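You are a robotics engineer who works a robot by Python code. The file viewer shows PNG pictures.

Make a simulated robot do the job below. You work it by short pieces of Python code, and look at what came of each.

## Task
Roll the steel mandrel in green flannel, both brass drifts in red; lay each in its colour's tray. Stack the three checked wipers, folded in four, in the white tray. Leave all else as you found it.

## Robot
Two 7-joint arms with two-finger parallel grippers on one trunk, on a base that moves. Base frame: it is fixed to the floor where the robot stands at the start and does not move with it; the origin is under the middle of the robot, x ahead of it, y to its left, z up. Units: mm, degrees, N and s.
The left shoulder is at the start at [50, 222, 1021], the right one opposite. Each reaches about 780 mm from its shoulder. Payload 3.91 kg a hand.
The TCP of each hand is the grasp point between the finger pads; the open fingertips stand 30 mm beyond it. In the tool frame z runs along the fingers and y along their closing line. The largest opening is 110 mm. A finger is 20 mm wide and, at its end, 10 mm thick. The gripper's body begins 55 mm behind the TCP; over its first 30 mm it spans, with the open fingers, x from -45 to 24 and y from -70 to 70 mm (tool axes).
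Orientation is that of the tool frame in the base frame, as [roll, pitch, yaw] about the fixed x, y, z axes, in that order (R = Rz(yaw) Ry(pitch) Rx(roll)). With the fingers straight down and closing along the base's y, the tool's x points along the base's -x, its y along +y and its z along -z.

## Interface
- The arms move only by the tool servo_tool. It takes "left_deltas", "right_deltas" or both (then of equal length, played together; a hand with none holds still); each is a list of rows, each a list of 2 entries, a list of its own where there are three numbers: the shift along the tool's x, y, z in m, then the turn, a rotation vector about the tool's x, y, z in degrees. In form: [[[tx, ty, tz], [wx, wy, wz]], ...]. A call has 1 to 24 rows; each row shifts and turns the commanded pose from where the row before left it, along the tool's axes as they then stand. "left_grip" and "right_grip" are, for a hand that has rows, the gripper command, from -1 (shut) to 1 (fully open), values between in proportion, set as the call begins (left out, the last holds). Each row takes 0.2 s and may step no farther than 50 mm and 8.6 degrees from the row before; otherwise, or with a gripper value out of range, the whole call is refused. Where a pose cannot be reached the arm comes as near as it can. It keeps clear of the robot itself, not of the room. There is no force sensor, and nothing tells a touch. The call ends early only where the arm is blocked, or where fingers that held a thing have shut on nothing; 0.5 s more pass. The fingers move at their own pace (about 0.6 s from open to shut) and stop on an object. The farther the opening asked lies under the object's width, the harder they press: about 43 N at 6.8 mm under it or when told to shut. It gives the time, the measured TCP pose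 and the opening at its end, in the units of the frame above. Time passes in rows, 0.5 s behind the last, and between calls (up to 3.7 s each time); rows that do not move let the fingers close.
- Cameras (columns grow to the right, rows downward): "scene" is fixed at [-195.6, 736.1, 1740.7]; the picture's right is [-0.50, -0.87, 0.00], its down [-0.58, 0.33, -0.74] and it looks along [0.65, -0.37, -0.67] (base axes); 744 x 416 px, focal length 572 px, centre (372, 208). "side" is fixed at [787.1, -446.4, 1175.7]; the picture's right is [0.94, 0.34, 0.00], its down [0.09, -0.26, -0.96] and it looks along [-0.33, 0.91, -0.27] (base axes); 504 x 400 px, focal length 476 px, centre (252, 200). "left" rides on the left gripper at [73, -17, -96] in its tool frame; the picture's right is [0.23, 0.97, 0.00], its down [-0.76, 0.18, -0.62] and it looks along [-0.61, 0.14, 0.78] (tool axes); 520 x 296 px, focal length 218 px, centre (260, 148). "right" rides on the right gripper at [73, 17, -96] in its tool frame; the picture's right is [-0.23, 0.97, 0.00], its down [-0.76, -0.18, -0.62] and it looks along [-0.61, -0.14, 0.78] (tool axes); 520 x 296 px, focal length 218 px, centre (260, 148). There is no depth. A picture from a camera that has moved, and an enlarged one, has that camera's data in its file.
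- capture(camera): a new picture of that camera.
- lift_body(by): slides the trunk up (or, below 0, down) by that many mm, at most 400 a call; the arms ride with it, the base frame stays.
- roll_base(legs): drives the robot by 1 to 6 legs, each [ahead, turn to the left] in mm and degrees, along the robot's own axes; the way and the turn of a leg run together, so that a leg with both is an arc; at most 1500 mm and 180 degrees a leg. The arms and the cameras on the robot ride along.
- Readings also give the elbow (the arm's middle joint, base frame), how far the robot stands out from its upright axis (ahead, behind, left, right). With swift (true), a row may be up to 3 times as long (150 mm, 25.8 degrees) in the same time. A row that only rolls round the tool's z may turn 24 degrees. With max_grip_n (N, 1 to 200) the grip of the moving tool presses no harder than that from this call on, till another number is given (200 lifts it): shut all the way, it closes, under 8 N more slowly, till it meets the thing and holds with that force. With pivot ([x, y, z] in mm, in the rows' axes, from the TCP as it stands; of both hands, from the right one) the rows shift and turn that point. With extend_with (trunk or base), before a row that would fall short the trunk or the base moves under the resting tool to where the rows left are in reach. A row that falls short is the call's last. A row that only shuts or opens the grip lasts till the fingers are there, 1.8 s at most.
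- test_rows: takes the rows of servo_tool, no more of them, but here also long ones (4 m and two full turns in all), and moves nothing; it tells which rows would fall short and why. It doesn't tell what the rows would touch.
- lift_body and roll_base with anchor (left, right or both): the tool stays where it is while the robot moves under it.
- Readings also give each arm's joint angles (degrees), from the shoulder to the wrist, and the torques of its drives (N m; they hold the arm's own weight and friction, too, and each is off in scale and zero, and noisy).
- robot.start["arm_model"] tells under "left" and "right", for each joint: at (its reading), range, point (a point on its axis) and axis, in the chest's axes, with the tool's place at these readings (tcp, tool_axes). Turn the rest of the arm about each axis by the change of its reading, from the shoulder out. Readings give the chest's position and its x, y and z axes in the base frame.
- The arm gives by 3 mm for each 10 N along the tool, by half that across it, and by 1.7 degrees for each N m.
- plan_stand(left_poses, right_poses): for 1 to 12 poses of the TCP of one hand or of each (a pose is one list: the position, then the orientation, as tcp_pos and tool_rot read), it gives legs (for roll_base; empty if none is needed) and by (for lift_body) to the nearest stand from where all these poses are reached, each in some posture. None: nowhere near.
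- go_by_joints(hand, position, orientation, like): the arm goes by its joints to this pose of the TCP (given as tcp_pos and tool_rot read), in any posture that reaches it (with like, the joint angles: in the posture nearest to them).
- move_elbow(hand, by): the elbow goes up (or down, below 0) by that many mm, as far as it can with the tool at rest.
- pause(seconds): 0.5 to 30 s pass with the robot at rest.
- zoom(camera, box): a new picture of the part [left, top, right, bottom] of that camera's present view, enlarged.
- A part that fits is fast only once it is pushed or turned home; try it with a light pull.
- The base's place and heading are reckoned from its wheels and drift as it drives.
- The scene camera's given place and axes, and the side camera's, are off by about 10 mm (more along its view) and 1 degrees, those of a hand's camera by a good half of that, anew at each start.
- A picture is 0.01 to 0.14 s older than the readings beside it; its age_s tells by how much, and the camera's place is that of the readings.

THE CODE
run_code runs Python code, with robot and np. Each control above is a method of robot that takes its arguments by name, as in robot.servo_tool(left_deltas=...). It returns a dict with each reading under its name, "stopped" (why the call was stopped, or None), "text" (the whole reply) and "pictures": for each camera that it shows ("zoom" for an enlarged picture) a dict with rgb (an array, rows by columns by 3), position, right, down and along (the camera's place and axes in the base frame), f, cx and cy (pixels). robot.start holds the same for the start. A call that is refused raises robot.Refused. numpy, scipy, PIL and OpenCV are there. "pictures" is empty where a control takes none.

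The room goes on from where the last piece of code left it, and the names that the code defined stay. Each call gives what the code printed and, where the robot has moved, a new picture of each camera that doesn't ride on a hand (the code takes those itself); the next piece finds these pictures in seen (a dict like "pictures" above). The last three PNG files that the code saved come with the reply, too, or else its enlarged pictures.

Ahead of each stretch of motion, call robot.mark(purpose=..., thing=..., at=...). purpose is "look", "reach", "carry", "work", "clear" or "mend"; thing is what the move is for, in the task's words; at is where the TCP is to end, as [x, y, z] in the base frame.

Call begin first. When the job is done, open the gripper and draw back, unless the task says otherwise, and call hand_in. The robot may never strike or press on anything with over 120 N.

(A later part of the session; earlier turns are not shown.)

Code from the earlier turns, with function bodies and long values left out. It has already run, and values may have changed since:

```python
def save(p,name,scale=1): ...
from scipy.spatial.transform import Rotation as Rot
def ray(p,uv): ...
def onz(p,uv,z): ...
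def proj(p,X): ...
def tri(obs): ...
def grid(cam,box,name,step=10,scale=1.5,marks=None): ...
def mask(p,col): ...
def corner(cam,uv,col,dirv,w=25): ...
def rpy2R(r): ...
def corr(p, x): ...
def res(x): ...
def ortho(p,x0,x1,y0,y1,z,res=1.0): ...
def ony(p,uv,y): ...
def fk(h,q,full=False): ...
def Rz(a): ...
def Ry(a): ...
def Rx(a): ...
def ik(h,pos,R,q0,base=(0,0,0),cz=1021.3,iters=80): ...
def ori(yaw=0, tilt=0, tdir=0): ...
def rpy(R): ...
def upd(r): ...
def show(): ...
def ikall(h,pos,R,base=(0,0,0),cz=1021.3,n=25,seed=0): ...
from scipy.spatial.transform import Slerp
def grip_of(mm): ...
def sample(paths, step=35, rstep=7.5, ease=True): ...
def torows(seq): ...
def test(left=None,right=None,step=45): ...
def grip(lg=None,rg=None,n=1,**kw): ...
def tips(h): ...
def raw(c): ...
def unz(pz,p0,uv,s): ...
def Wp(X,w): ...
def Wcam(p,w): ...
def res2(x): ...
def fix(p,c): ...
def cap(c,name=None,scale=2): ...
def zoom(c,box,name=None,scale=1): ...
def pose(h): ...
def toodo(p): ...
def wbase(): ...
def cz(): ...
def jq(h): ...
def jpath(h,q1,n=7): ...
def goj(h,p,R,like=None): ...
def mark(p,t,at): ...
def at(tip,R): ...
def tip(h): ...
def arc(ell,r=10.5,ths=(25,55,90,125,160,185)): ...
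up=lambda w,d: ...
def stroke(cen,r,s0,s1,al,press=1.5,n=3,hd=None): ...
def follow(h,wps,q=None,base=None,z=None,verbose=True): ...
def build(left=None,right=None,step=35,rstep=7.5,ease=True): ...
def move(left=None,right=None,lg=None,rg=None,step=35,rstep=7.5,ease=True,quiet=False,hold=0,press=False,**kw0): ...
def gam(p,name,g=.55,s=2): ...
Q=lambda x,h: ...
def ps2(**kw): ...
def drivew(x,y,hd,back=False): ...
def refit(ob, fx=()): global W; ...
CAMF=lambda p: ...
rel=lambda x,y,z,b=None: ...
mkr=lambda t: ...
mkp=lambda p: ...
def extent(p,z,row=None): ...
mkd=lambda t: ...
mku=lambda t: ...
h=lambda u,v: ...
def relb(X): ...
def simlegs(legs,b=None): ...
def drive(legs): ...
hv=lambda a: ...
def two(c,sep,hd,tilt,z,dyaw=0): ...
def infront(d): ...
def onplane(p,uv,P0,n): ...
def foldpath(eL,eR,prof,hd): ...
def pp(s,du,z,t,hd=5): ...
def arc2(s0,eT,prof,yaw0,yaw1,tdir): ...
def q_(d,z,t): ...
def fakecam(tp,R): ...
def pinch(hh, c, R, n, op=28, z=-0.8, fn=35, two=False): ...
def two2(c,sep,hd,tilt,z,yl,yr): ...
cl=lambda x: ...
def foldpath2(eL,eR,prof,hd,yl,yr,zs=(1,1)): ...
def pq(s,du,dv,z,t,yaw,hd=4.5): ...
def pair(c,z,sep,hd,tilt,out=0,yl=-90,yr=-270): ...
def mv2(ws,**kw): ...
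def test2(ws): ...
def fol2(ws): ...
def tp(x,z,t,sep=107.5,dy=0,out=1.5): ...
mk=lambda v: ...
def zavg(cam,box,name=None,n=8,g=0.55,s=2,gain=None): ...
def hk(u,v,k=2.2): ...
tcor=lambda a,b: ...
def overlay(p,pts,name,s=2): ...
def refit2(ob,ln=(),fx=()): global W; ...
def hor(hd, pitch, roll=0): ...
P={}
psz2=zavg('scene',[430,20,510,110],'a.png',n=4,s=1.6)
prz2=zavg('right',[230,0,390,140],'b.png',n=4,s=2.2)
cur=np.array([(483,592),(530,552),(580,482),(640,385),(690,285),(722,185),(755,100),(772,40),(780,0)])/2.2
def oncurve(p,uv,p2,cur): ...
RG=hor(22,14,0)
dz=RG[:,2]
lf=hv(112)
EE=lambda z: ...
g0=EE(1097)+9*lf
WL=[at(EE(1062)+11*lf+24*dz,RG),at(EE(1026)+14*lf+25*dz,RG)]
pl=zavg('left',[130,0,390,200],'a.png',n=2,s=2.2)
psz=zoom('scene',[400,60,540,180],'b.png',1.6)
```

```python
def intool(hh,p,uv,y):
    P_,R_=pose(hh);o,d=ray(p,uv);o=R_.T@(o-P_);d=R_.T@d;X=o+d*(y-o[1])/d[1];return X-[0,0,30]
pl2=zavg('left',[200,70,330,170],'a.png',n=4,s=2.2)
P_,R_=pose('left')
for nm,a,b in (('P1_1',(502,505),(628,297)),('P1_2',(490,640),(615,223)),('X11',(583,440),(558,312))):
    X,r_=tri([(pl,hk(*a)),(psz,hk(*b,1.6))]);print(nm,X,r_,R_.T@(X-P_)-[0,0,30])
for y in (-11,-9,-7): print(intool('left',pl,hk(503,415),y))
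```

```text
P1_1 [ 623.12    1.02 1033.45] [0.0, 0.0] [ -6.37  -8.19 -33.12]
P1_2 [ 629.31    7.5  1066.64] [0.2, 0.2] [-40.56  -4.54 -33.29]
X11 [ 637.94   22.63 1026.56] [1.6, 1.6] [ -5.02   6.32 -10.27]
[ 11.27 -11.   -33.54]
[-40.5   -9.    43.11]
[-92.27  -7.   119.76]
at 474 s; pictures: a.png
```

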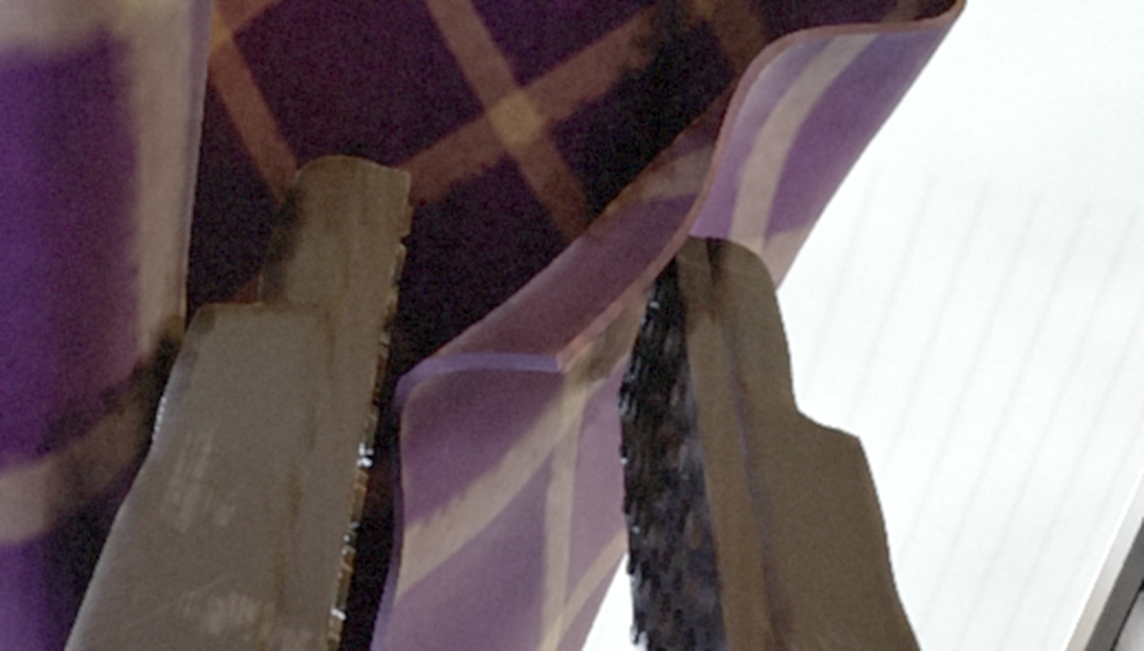

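```python
tl=tip('left');RG2=pose('left')[1]
move(left=[at(tl-14*dz-1*lf,RG)],step=8,hold=0,quiet=True)
grip(lg=0,max_grip_n=35)
pl=zavg('left',[130,0,390,200],'a.png',n=2,s=2.2);psz=zoom('scene',[400,60,540,180],'b.png',1.6)
```

```text
open 2.0 2.2 None
at 477 s; pictures: scene, side, a.png, b.png
```

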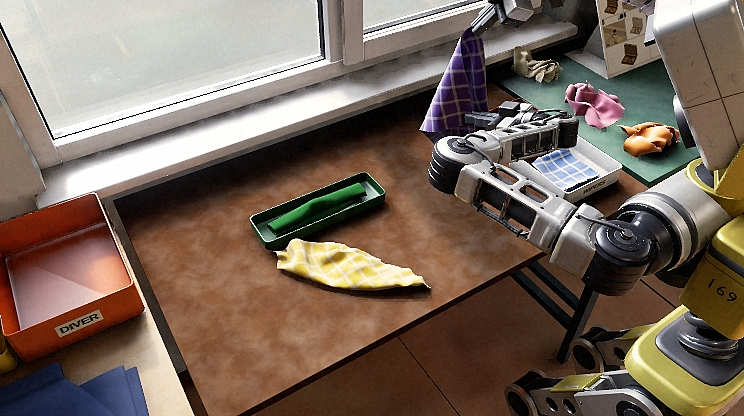

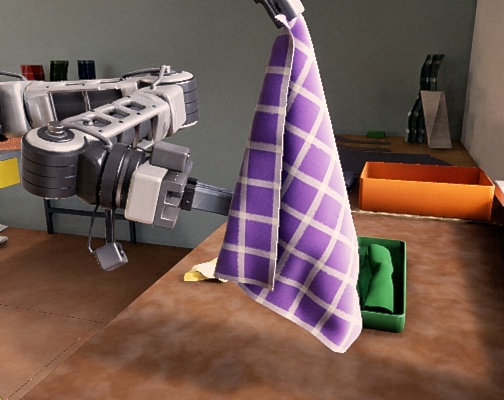

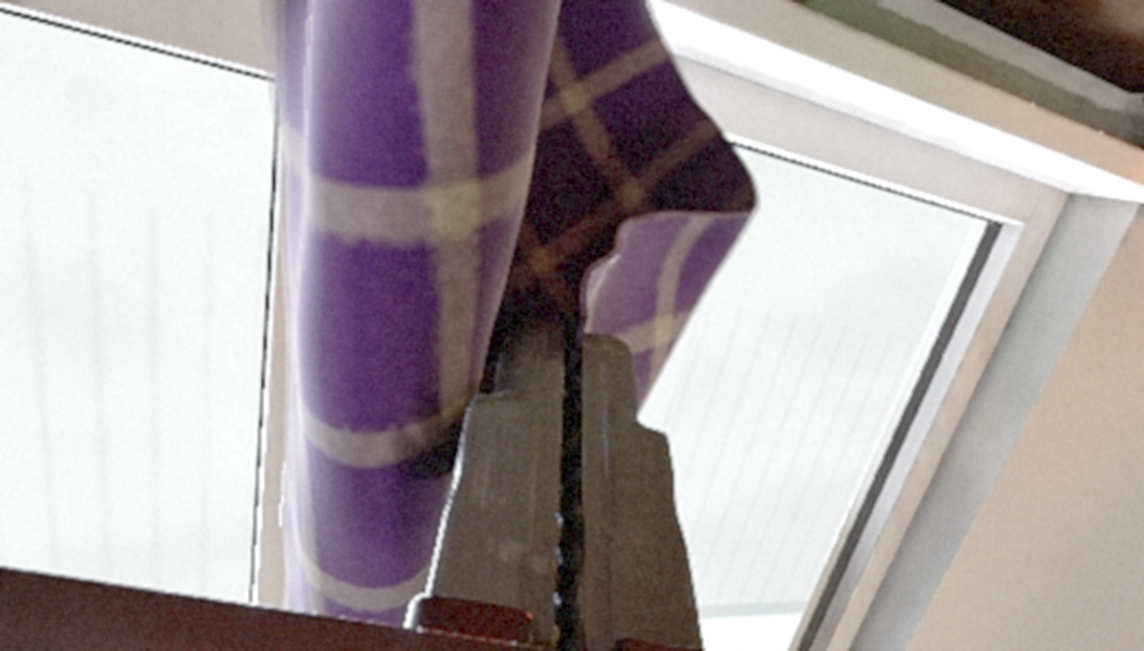

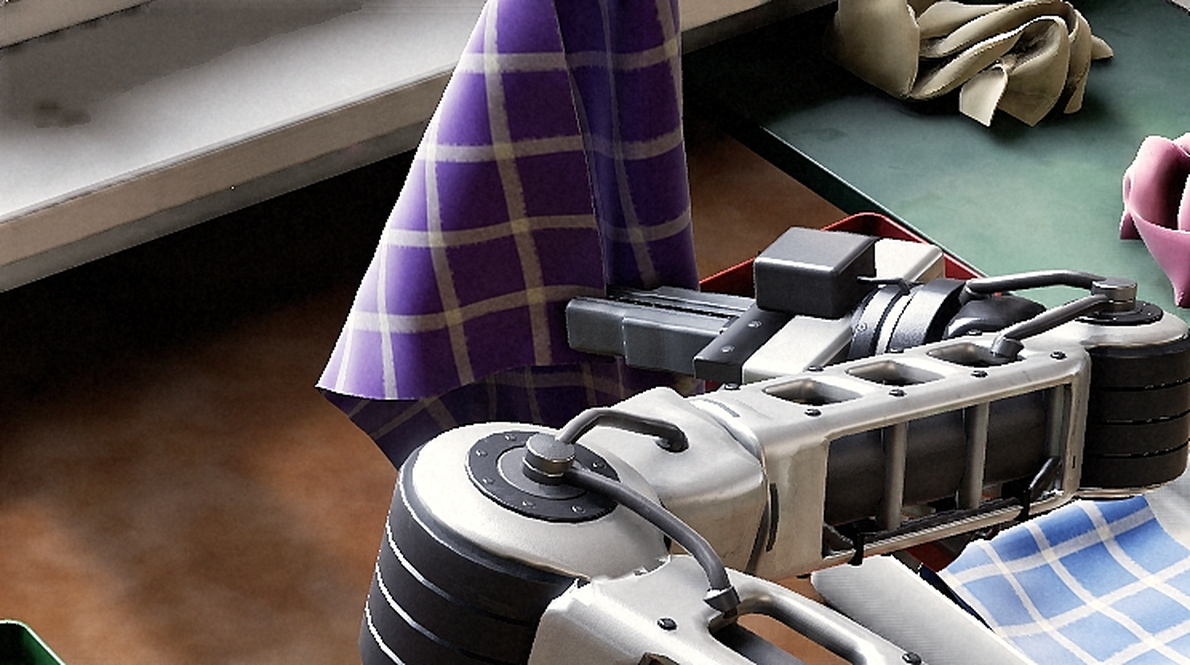

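```python
hd=5
cl=lambda x: np.array([x,14+(x-545)*np.tan(np.radians(hd))])
SEP=215
L0,R0=two2(cl(685),SEP,hd,25,298,-90,-270)
Rl0=pose('left')[1];Rr0=pose('right')[1]
sl=lambda A,B_,f: Slerp([0,1],Rot.from_matrix([A,B_]))(f).as_matrix()
WL=[at([640,62,1030],sl(Rl0,L0[1],.27)),at([652,108,1067],sl(Rl0,L0[1],.55)),at([668,128,1095],sl(Rl0,L0[1],.8)),L0]
WR=[at([672,-38,1205],sl(Rr0,R0[1],.3)),at([680,-60,1185],sl(Rr0,R0[1],.6)),at([688,-74,1150],sl(Rr0,R0[1],.85)),R0]
prof=[(680,260,25),(645,234,25),(585,190,23),(520,140,16),(458,95,4),(412,78,-6)]
ws=[two2(cl(x),SEP,hd,t,z,-90,-270) for x,z,t in prof]
fold=[two2(cl(x),SEP,hd,t,z,-90,-270) for x,z,t in ((520,106,-9),(650,11,-22))]
follow('left',WL+[w[0] for w in ws+fold]);print();follow('right',WR+[w[1] for w in ws+fold])
print([np.linalg.norm(a[0]+30*a[1][:,2]-b[0]-30*b[1][:,2]).round() for a,b in zip(WL,WR)])
test(left=WL,right=WR)
```

```text
[ 613.   58. 1042.] [101.  37. -98. 120.  31. -85.  73.] 0.0 [ 363.  307. 1146.]
   [ 629.  108. 1086.] [112.  47. -96. 111.  62. -69.  24.] 0.0 [ 318.  344. 1181.]
   [ 650.  129. 1119.] [116.  41. -95.  90.  85. -75. -20.] 0.0 [ 330.  321. 1207.]
   [ 663.  132. 1124.] [117.  32. -96.  74.  93. -85. -48.] 0.0 [ 354.  284. 1221.]
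   [ 658.  132. 1086.] [114.  35. -98.  80.  91. -82. -44.] 0.1 [ 352.  297. 1205.]
   [ 623.  129. 1060.] [114.  40. -99.  93.  88. -81. -37.] 0.1 [ 336.  320. 1196.]
   [ 564.  124. 1017.] [ 112.   47. -100.  110.   86.  -80.  -27.] 0.2 [ 315.  346. 1181.]
   [502. 118. 968.] [ 109.   52. -103.  121.   87.  -81.  -20.] 0.2 [ 302.  361. 1165.]
   [447. 113. 924.] [ 105.   53. -105.  126.   92.  -81.  -18.] 0.2 [ 300.  366. 1148.]
   [406. 110. 907.] [ 103.   54. -106.  127.   99.  -83.  -18.] 0.1 [ 300.  368. 1140.]
   [515. 119. 935.] [ 103.   42. -104.   98.  106.  -89.  -36.] 0.0 [ 344.  328. 1151.]
   [652. 131. 838.] [  83.    1. -108.    9.  110. -100.  -82.] 8.7 [ 426.  127. 1058.]

   [ 657.  -44. 1231.] [ 130.    2. -102.   50.  -69.   81.  151.] 0.1 [ 395. -290. 1292.]
   [ 666.  -64. 1211.] [ 128.    3. -103.   50.  -70.   84.  143.] 0.1 [ 401. -294. 1284.]
   [ 675.  -76. 1177.] [ 126.    4. -105.   53.  -72.   83.  139.] 0.0 [ 410. -301. 1273.]
   [ 682.  -82. 1124.] [ 122.    6. -107.   59.  -75.   80.  140.] 0.1 [ 422. -311. 1255.]
   [ 677.  -82. 1086.] [ 120.    9. -109.   66.  -78.   76.  145.] 0.1 [ 428. -323. 1246.]
   [ 642.  -85. 1060.] [ 122.   13. -110.   80.  -80.   72.  154.] 0.1 [ 423. -345. 1251.]
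   [ 583.  -91. 1017.] [ 123.   16. -114.   97.  -82.   68.  167.] 0.0 [ 418. -363. 1256.]
   [521. -96. 968.] [ 132.   11. -126.  108.  -71.   55.  172.] 0.3 [ 396. -342. 1291.]
   [ 465. -101.  924.] [ 127.   11. -126.  113.  -65.   54.  172.] 0.2 [ 411. -340. 1272.]
   [ 424. -104.  907.] [ 122.   13. -123.  114.  -61.   58.  171.] 0.1 [ 425. -348. 1247.]
   [534. -95. 935.] [ 106.   15. -109.   85.  -64.   81.  154.] 0.0 [ 452. -353. 1179.]
   [671. -83. 838.] [  83.  -15. -110.    5.  -65.   96.  110.] 50.6 [ 436. -199. 1057.]
[np.float64(204.0), np.float64(207.0), np.float64(210.0), np.float64(215.0)]
every row is in reach
at 477 s; pictures: scene, side
```

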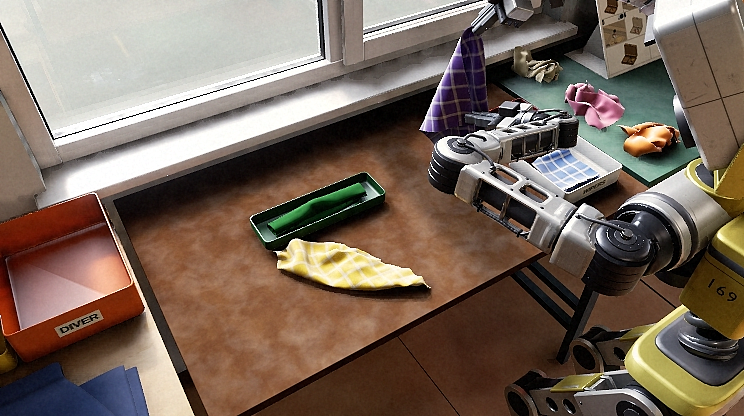

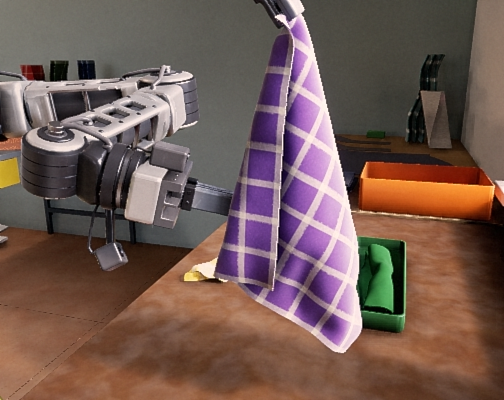

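```python
mark('work','purple checked wiper',L0[0])
move(left=WL,right=WR,step=25,rstep=7,hold=3)
pl=cap('left','a.png');pr=cap('right','b.png');psz=zoom('scene',[380,60,560,200],'c.png',1.6)
print(globals().get('eL'),globals().get('eR'))
```

```text
left tip [ 675.83  132.86 1098.28] err [ 0.06 -0.48  0.91] rot err 0.3 open 1.8 q [119.  32. -99.  74.  95. -84. -48.] el [308.0, 272.0, 1227.0]
right tip [ 694.3   -80.9  1097.27] err [ 0.03 -0.09  0.01] rot err 0.2 open 2.2 q [ 124.    6. -110.   59.  -72.   78.  140.] el [355.0, -322.0, 1261.0]
[580.21 137.3  799.3 ] [ 629.64 -105.63  799.3 ]
at 482 s; pictures: scene, side, a.png, b.png, c.png
```

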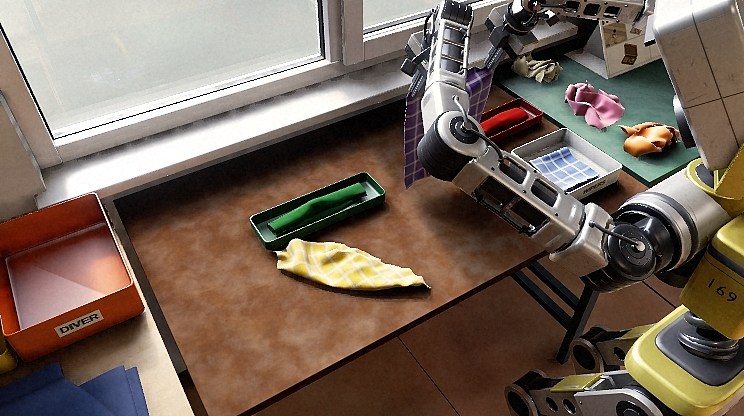

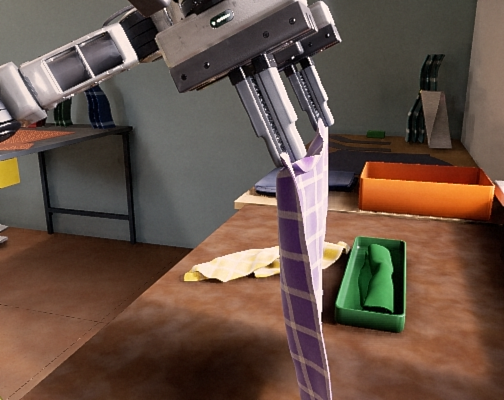

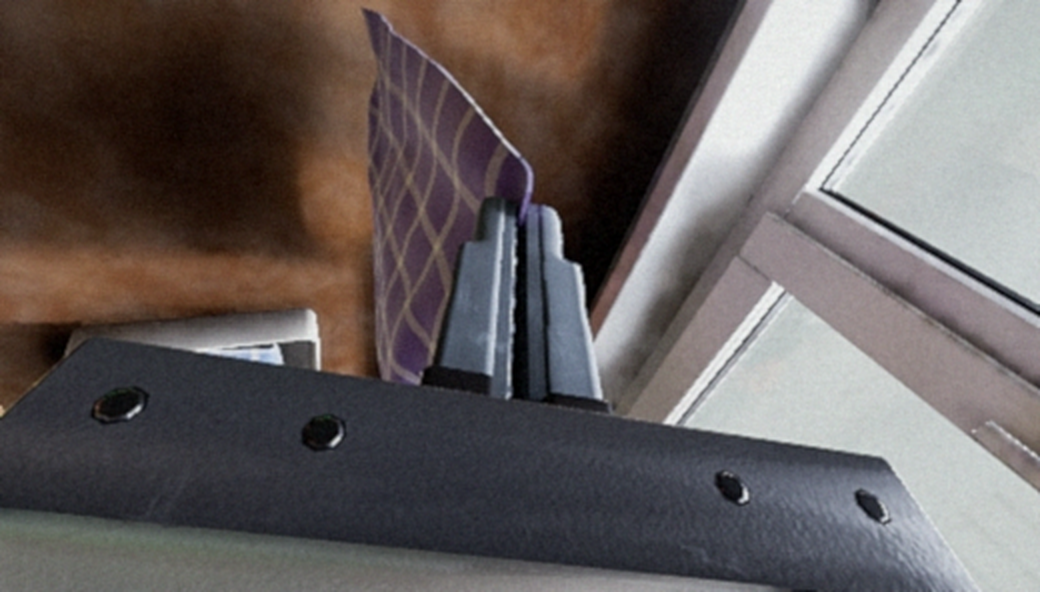

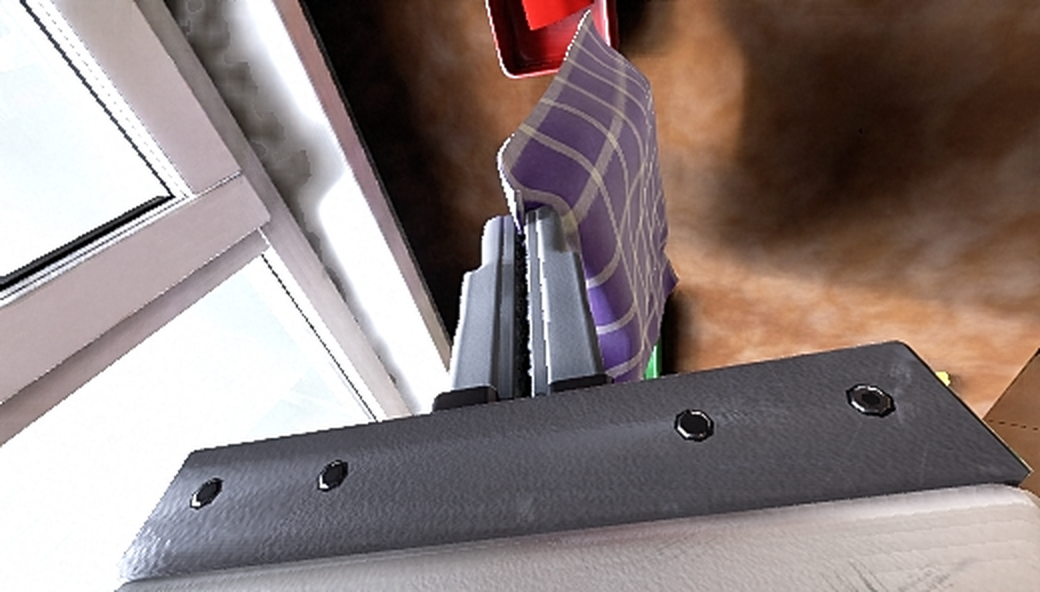

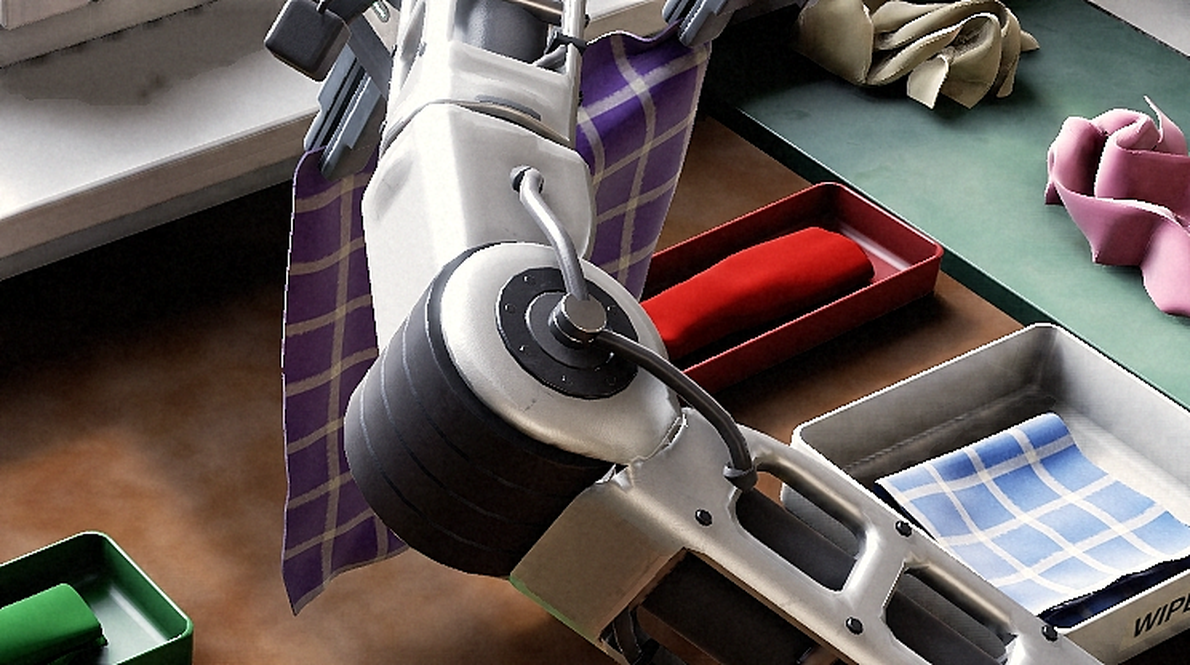

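```python
SEP=219
prof=[(684,268,25,0),(672,252,25,0),(640,230,25,0),(585,190,22,2),(520,140,14,5),(458,95,3,7),(412,78,-6,7)]
ws=[two2(cl(x),SEP,hd,t,z,-90,-270+o) for x,z,t,o in prof]
test2(ws);fol2(ws[-3:])
```

```text
every row is in reach
   [503. 120. 968.] [ 112.   51. -105.  119.   90.  -80.  -22.] 0.0 [ 302.  359. 1172.]
   [447. 115. 924.] [ 108.   53. -107.  125.   94.  -80.  -19.] 0.2 [ 300.  365. 1155.]
   [406. 112. 907.] [ 105.   54. -109.  128.   99.  -82.  -18.] 0.1 [ 299.  368. 1147.]

   [522. -98. 968.] [ 124.   16. -118.  107.  -76.   64.  167.] 0.0 [ 416. -364. 1258.]
   [ 466. -103.  924.] [ 119.   16. -119.  112.  -72.   63.  167.] 0.2 [ 428. -363. 1237.]
   [ 425. -106.  907.] [ 116.   17. -118.  114.  -67.   63.  167.] 0.1 [ 435. -365. 1222.]
at 482 s; pictures: scene, side
```

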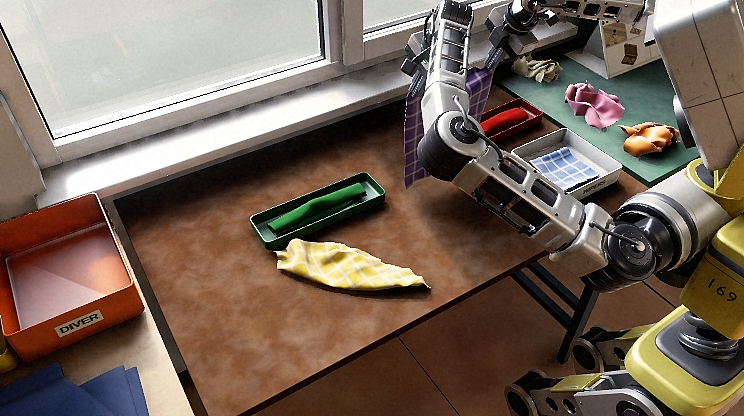

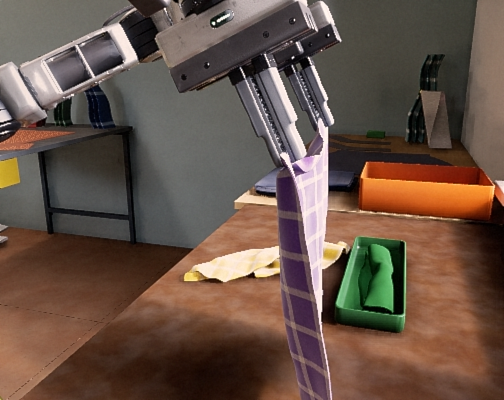

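```python
mark('work','purple checked wiper',ws[-1][0][0])
mv2(ws,step=21,hold=1)
pl=cap('left','a.png');pr=cap('right','b.png');pd=cap('side','c.png')
```

```text
left tip [402.04 111.96 876.88] err [-0.3   0.42 -0.44] rot err 0.3 open 1.8 q [ 108.   53. -111.  127.  100.  -80.  -19.] el [259.0, 357.0, 1154.0]
right tip [ 422.17 -105.73  876.86] err [ 0.55  0.94 -0.44] rot err 0.2 open 2.0 q [ 114.   17. -116.  114.  -69.   66.  168.] el [374.0, -382.0, 1212.0]
at 486 s; pictures: scene, side, a.png, b.png, c.png
```

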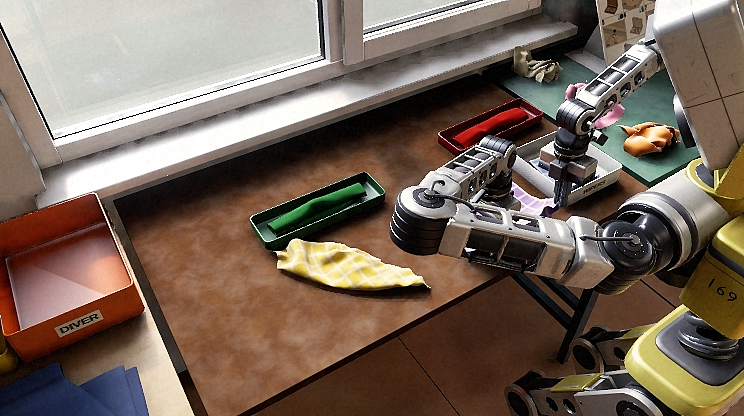

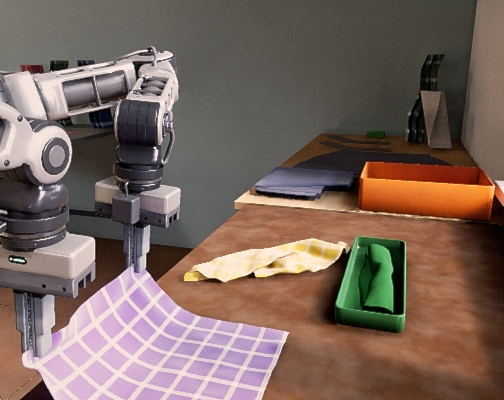

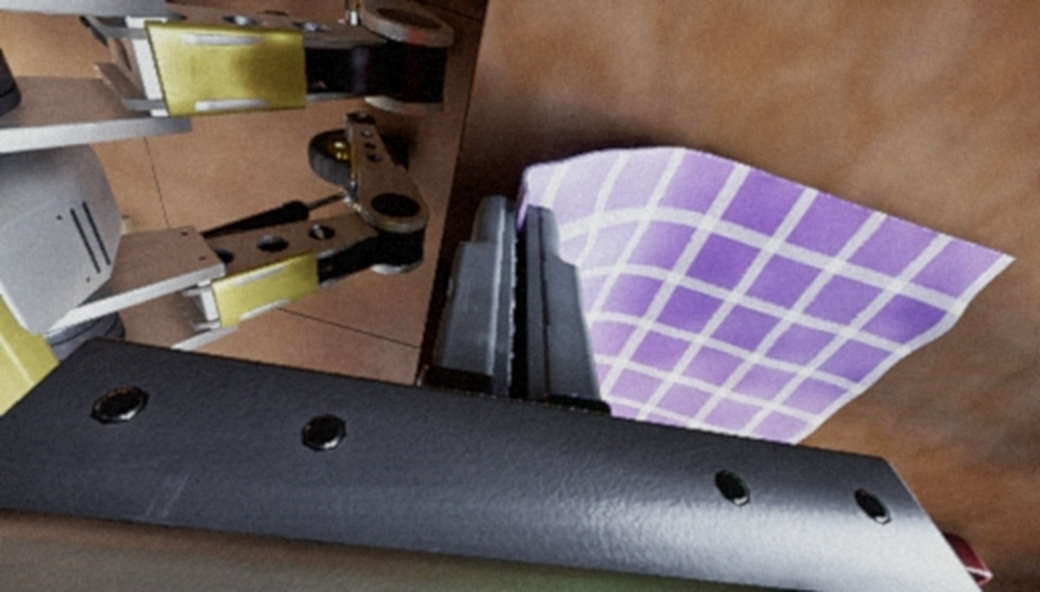

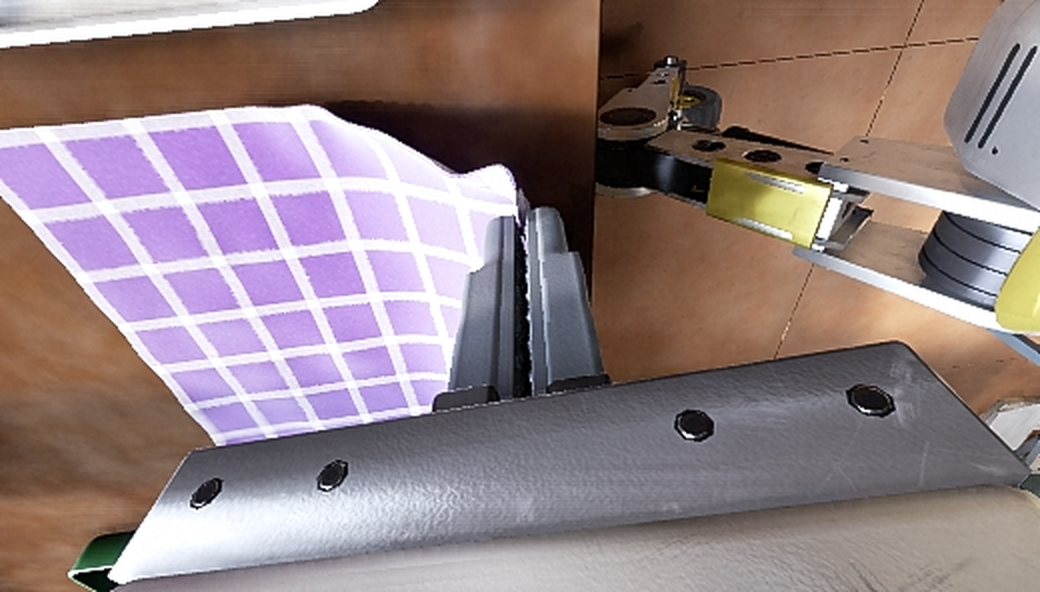

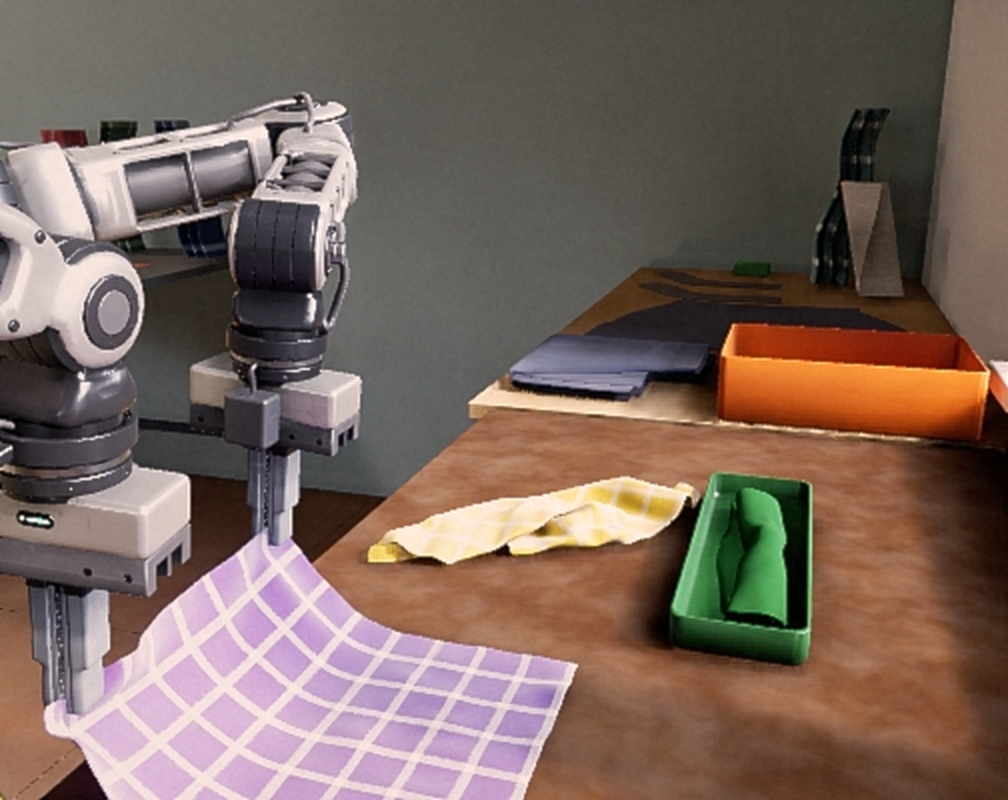

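```python
FL=onz(pl,h(1016,258),800.5);print('FL',FL,onz(pd,h(578,664),800.5))
print('left edge',[onz(pl,h(*u),800.5).round(1) for u in ((942,234),(877,212),(811,188),(744,165))])
print('far edge L',[onz(pl,h(*u),800.5).round(1) for u in ((956,318),(905,356),(868,388),(800,441))])
print('far edge R',[onz(pr,h(*u),800.5).round(1) for u in ((0,199),(30,232),(82,281),(130,345),(215,445))])
print('right edge',[onz(pr,h(*u),800.5).round(1) for u in ((0,130),(47,126),(135,118),(215,110))])
zavg('right',[200,60,320,140],'a.png',n=3,s=2.2,g=1.3,gain=1)
zavg('left',[220,60,330,150],'b.png',n=5,s=2.2,g=1.3,gain=1)
zavg('side',[0,245,170,400],'c.png',n=3,s=2,g=1.5,gain=1);
```

```text
FL [631.21 143.82 800.5 ] [633.6  144.84 800.5 ]
left edge [array([592.1, 141.8, 800.5]), array([558.3, 140.4, 800.5]), array([524.4, 139.7, 800.5]), array([491.4, 138.5, 800.5])]
far edge L [array([638.2, 106.8, 800.5]), array([637.6,  75.9, 800.5]), array([639.9,  47.1, 800.5]), array([640.9, -12.8, 800.5])]
far edge R [array([ 648. , -101. ,  800.5]), array([646.7, -84.3, 800.5]), array([641.3, -55.5, 800.5]), array([642.7, -10.3, 800.5]), array([639.4,  89.4, 800.5])]
right edge [array([ 627.8, -129.8,  800.5]), array([ 609.6, -130.4,  800.5]), array([ 575. , -131.8,  800.5]), array([ 542.8, -133.3,  800.5])]
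at 486 s; pictures: a.png, b.png, c.png
```

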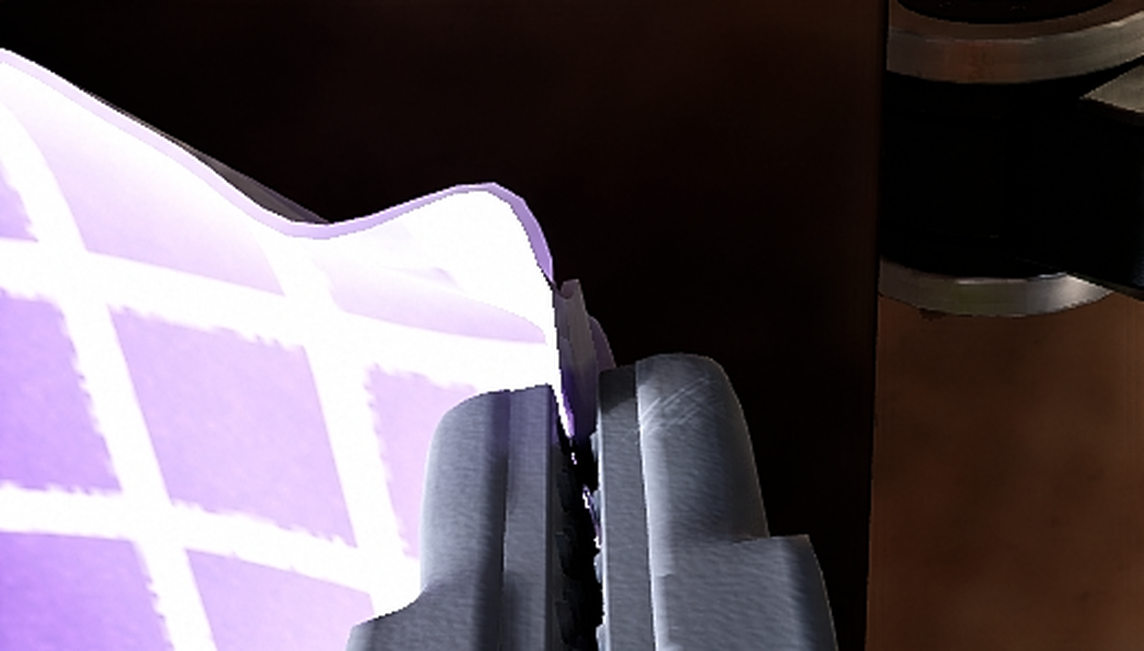

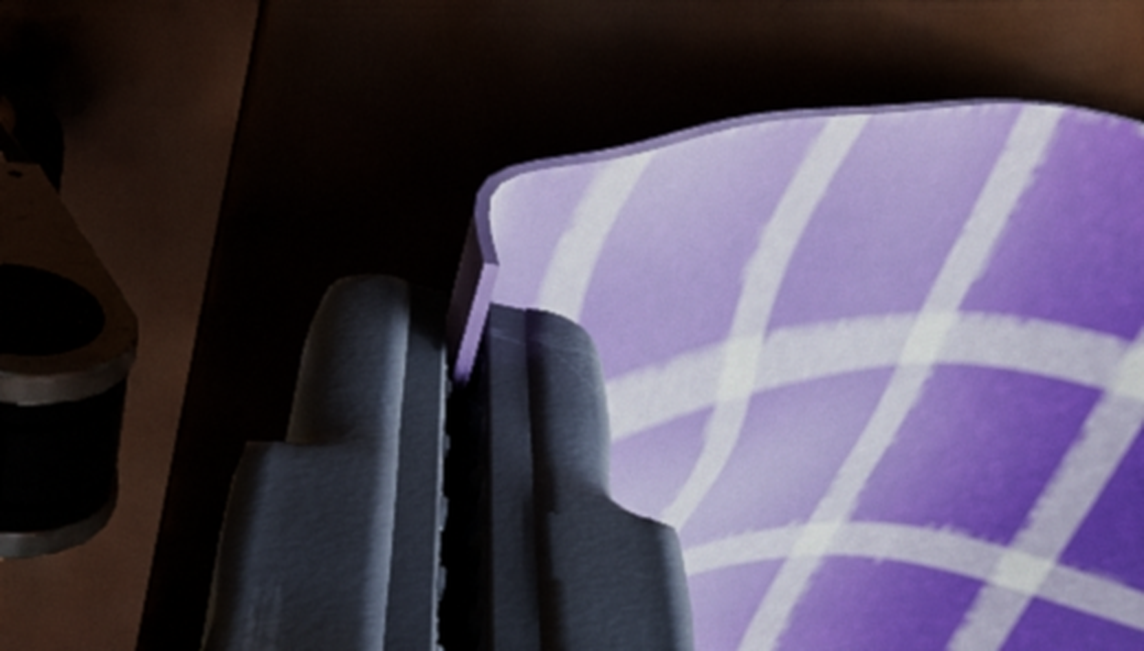

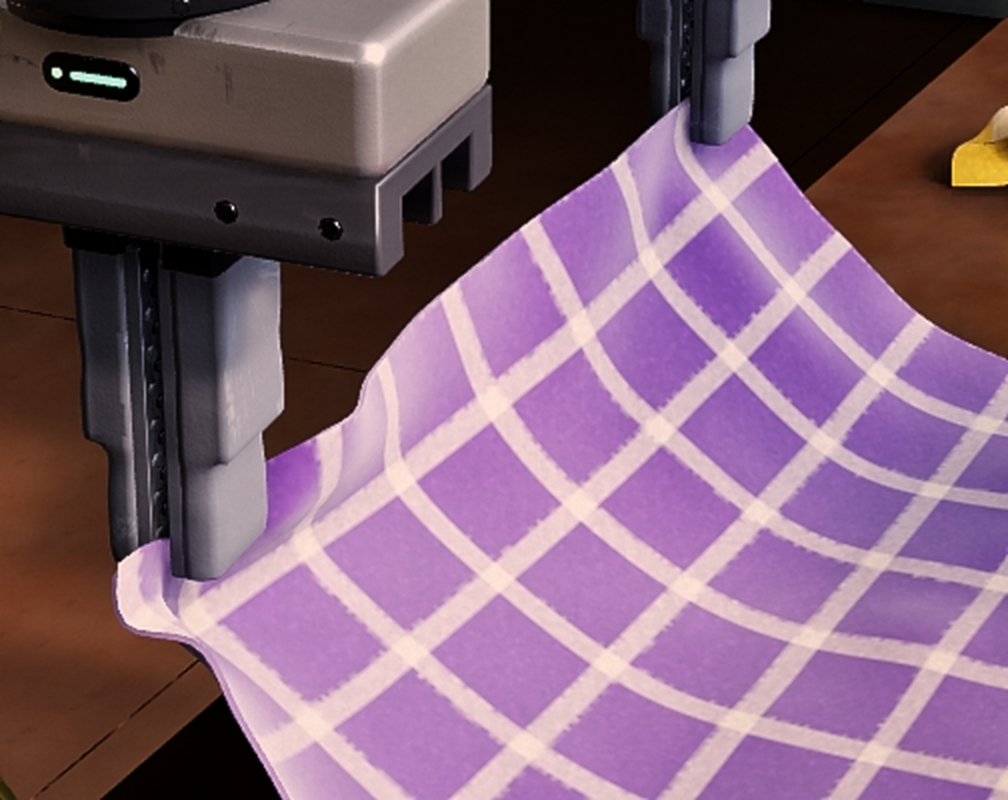

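```python
print(onz(pr,h(695,100),50),onz(pr,h(668,62),110),onz(pr,h(598,115),300),onz(pl,h(345,115),110),onz(pl,h(430,230),300))
ps=cap('scene');zoom('scene',[500,270,700,416],'a.png',1.5)
b1=simlegs([[42,0]])[0];print(b1)
for bb in (wbase(),b1):
    print('base',np.round(bb))
    w=two2((616,14),215,3.5,-20,11,-90,-270)
    print(ik('left',*w[0],np.array([90,20,-100,50,100,-90,-60.]),bb,1102)[:2],ik('right',*w[1],np.array([90,0,-105,50,-70,90,130.]),bb,1102)[:2])
    for a in ((685,125,12),(704,125,18),(420,320,15)):
        w=tp(*a)
        print(a,ik('left',*w[0],np.array([90,0,-100,50,100,-90,-40.]),bb,1102)[:2],ik('right',*w[1],np.array([90,30,-105,60,-80,80,110.]),bb,1102)[:2])
```

```text
[-39.12  71.31  50.  ] [ 60.83 -15.82 110.  ] [241.22  20.09 300.  ] [  32.65 -198.72  110.  ] [ 282.89 -273.51  300.  ]
[140.12 -96.93   4.55]
base [  98. -100.    5.]
(array([  85.15,   16.12, -100.91,   42.53,  104.35,  -96.43,  -65.2 ]), 0.1) (array([  83.66,  -10.41, -106.03,   17.24,  -68.13,   97.26,  118.19]), 0.3)
(685, 125, 12) (array([ 94.37, -23.  , -90.1 ,  14.53,  85.94, -81.22, -47.49]), 84.3) (array([ 103.17,   43.11, -103.82,   79.07,  -85.84,   76.77,  127.81]), 0.1)
(704, 125, 18) (array([ 93.65, -23.  , -90.09,  15.48,  81.2 , -76.75, -46.26]), 82.7) (array([ 102.71,   43.68, -104.03,   80.26,  -90.3 ,   71.46,  129.44]), 0.0)
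(420, 320, 15) (array([127.71, -10.15, -79.01,  81.71, 111.28, -97.2 ,   3.32]), 0.0) (array([140.51,  66.67, -91.4 , 125.31, -59.29, 105.84, 155.56]), 0.0)
base [140. -97.   5.]
(array([  86.1 ,   25.93, -100.73,   63.49,  104.21,  -93.53,  -54.39]), 0.0) (array([  87.36,    4.09, -105.48,   50.76,  -67.5 ,   90.13,  135.37]), 0.0)
(685, 125, 12) (array([ 95.63, -23.  , -91.96,  33.74,  87.43, -83.76, -35.24]), 4.1) (array([ 105.23,   49.86, -104.51,   92.09,  -87.6 ,   77.19,  134.14]), 0.2)
(704, 125, 18) (array([ 97.44, -22.59, -98.24,  36.21,  88.78, -77.74, -32.94]), 0.2) (array([ 104.79,   50.33, -104.83,   93.09,  -92.6 ,   72.33,  135.77]), 0.0)
(420, 320, 15) (array([129.78, -10.88, -76.11,  86.99, 113.75, -97.22,  10.34]), 0.2) (array([144.58,  69.86, -88.57, 131.03, -52.65, 107.95, 160.24]), 0.0)
at 486 s; pictures: a.png
```

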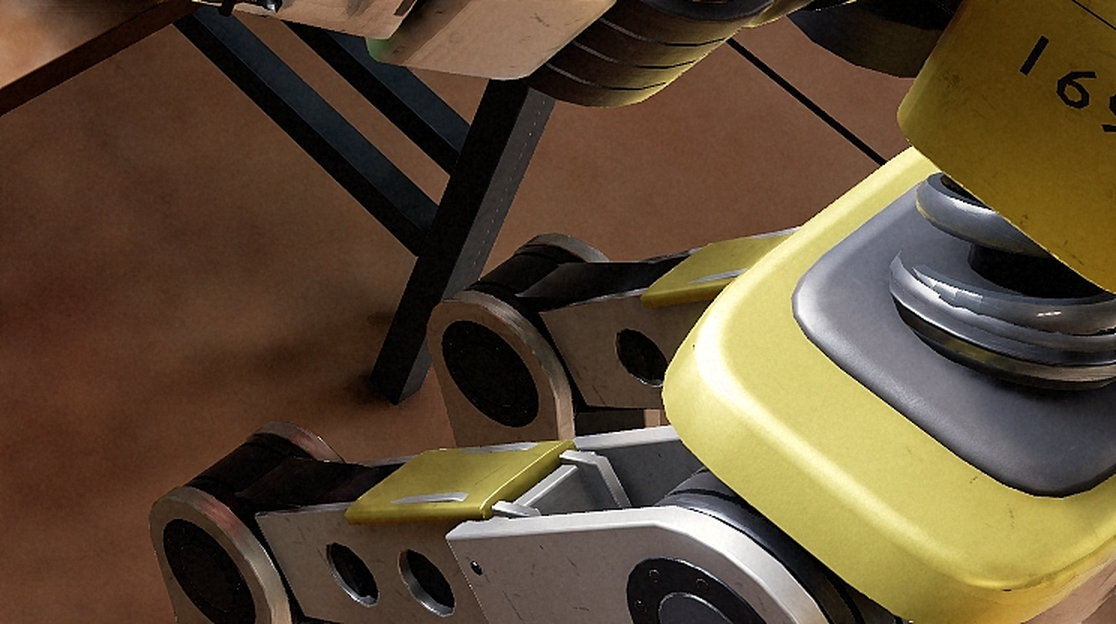

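```python
mark('work','purple checked wiper',[470,105,907])
drive([[56,-2]])
pl=cap('left','a.png');pr=cap('right','b.png');pd=cap('side','c.png');print(tip('left'),tip('right'))
```

```text
None [152.95 -96.39   2.46]
[463.93 104.69 877.68] [ 476.19 -114.17  876.26]
at 488 s; pictures: scene, side, a.png, b.png, c.png
```

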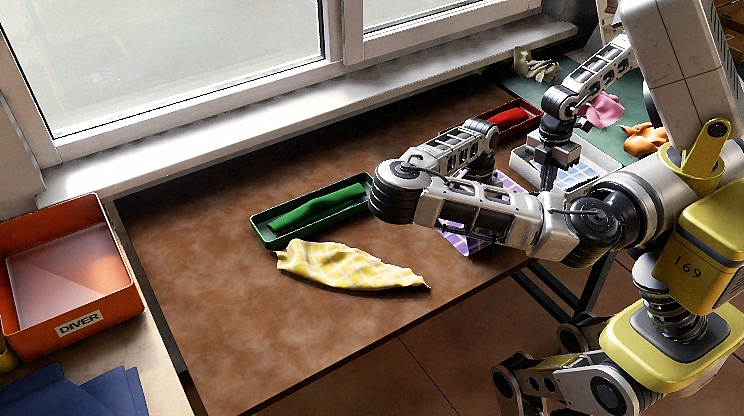

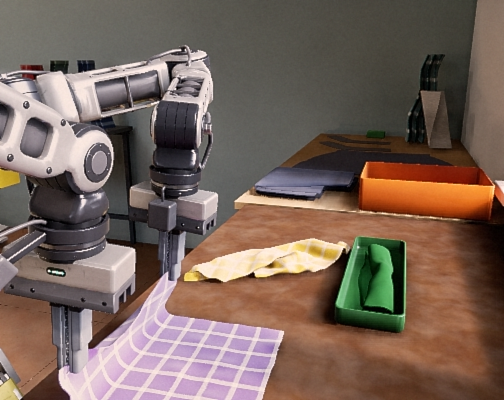

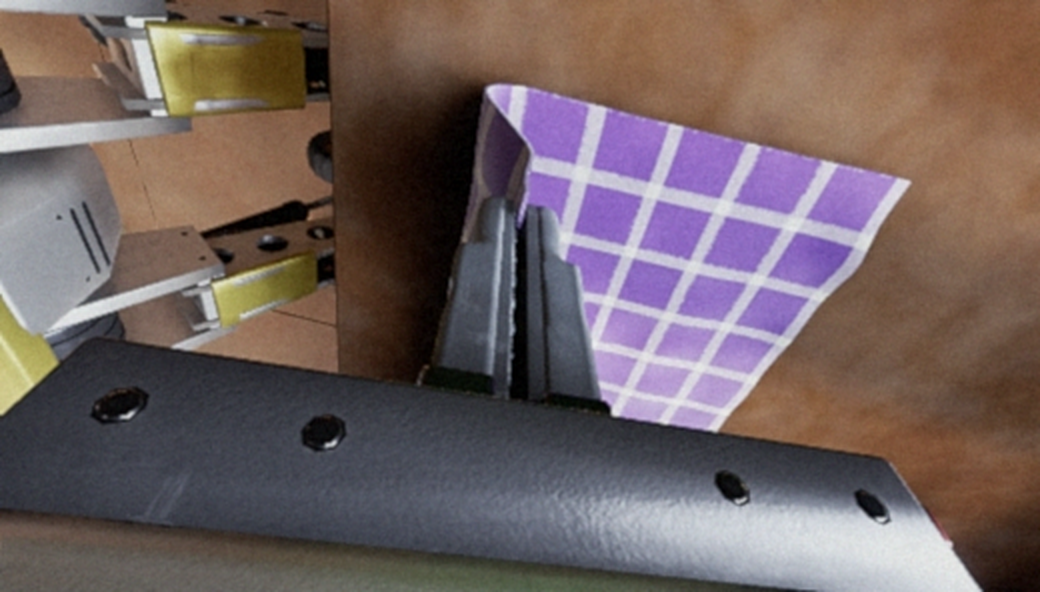

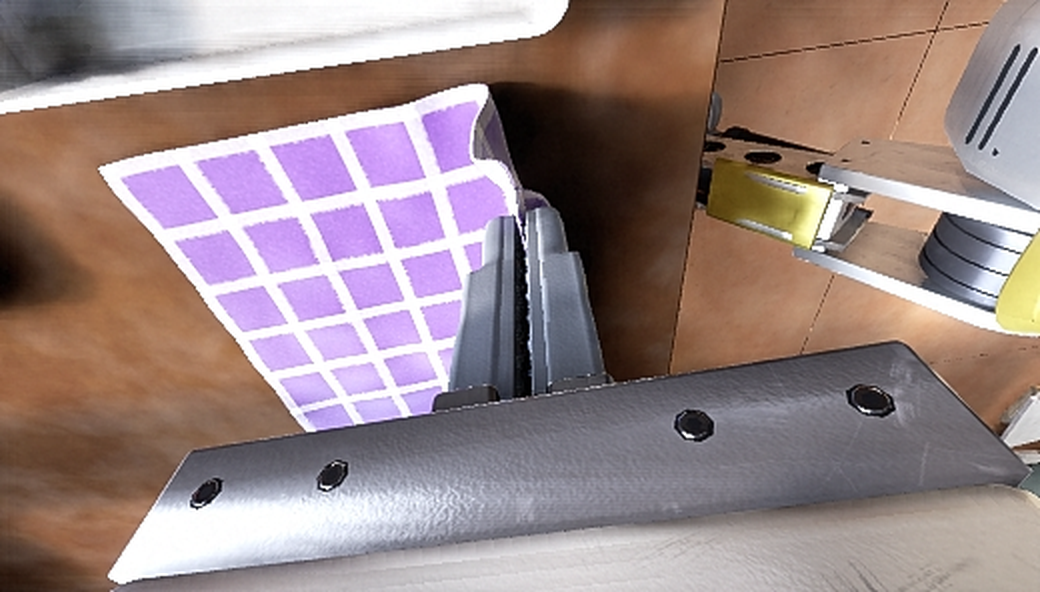

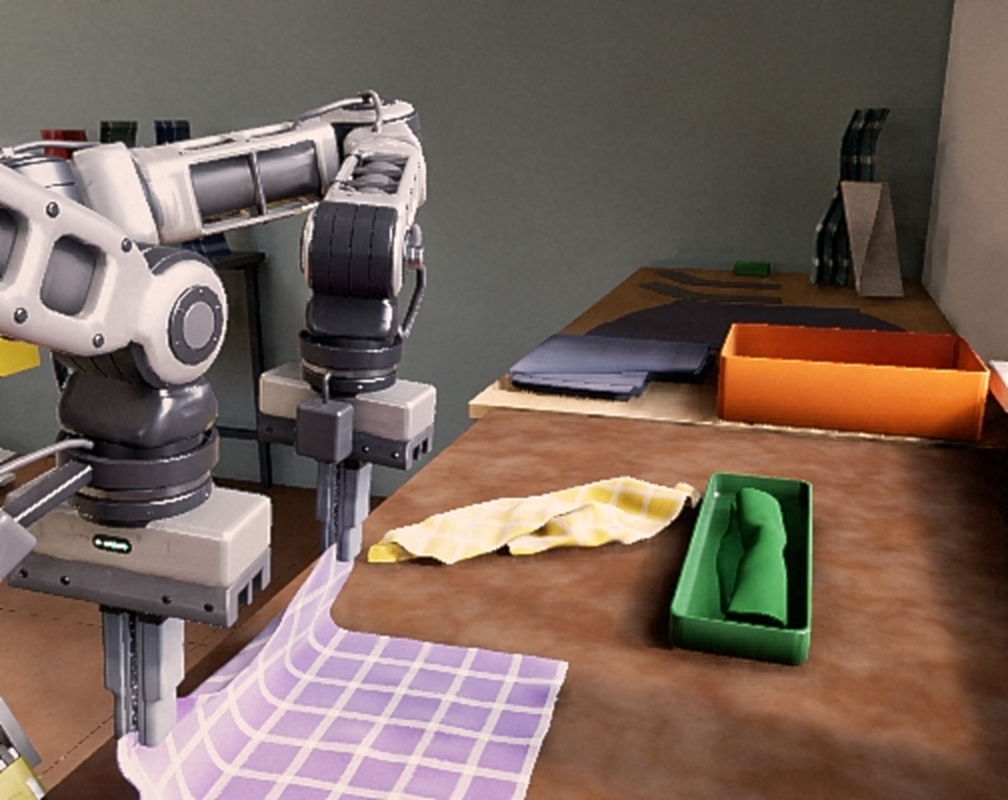

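```python
FL=onz(pl,h(911,181),800.5);FR=onz(pr,h(98,166),800.5);FLs=onz(pd,h(568,662),800.5);print(FL,FLs,FR,np.linalg.norm(FL-FR))
print([onz(pl,h(*u),800.5).round(1) for u in ((831,162),(755,143),(677,124),(598,104))],[onz(pr,h(*u),800.5).round(1) for u in ((183,150),(260,133),(335,119))])
print('M0 far',onz(pr,h(176,235),800.5),onz(pr,h(368,197),800.5))
hd=np.degrees(np.arctan2(FR[0]-FL[0],FL[1]-FR[1]));print(hd)
u=hv(hd);v=hv(hd+90)
eL=FL-22*v-21*u;eR=FR+35*v-25*u;print(eL,eR,np.linalg.norm(eL-eR))
prof=[(.12,96,-7),(.34,106,-9),(.62,90,-14),(.84,54,-18),(.955,26,-21),(1,12,-22)]
WL,WR=foldpath2(eL,eR,prof,hd,lambda f:-90,lambda f:-270+6*(1-f))
test(left=WL,right=WR)
```

```text
[623.84 143.91 800.5 ] [626.03 145.02 800.5 ] [ 653.69 -128.07  800.5 ] 273.6151128042579
[array([587.6, 140.6, 800.5]), array([553.3, 137.8, 800.5]), array([518.7, 134.8, 800.5]), array([483.8, 132. , 800.5])] [array([ 616.2, -131.5,  800.5]), array([ 581.9, -135.6,  800.5]), array([ 549.1, -138.6,  800.5])]
M0 far [639.96 -92.14 800.5 ] [ 544.99 -101.91  800.5 ]
6.263135948509955
[605.37 119.75 800.5 ] [625.02 -96.01 800.5 ] 216.6520415209637
every row is in reach
at 488 s; pictures: scene, side
```

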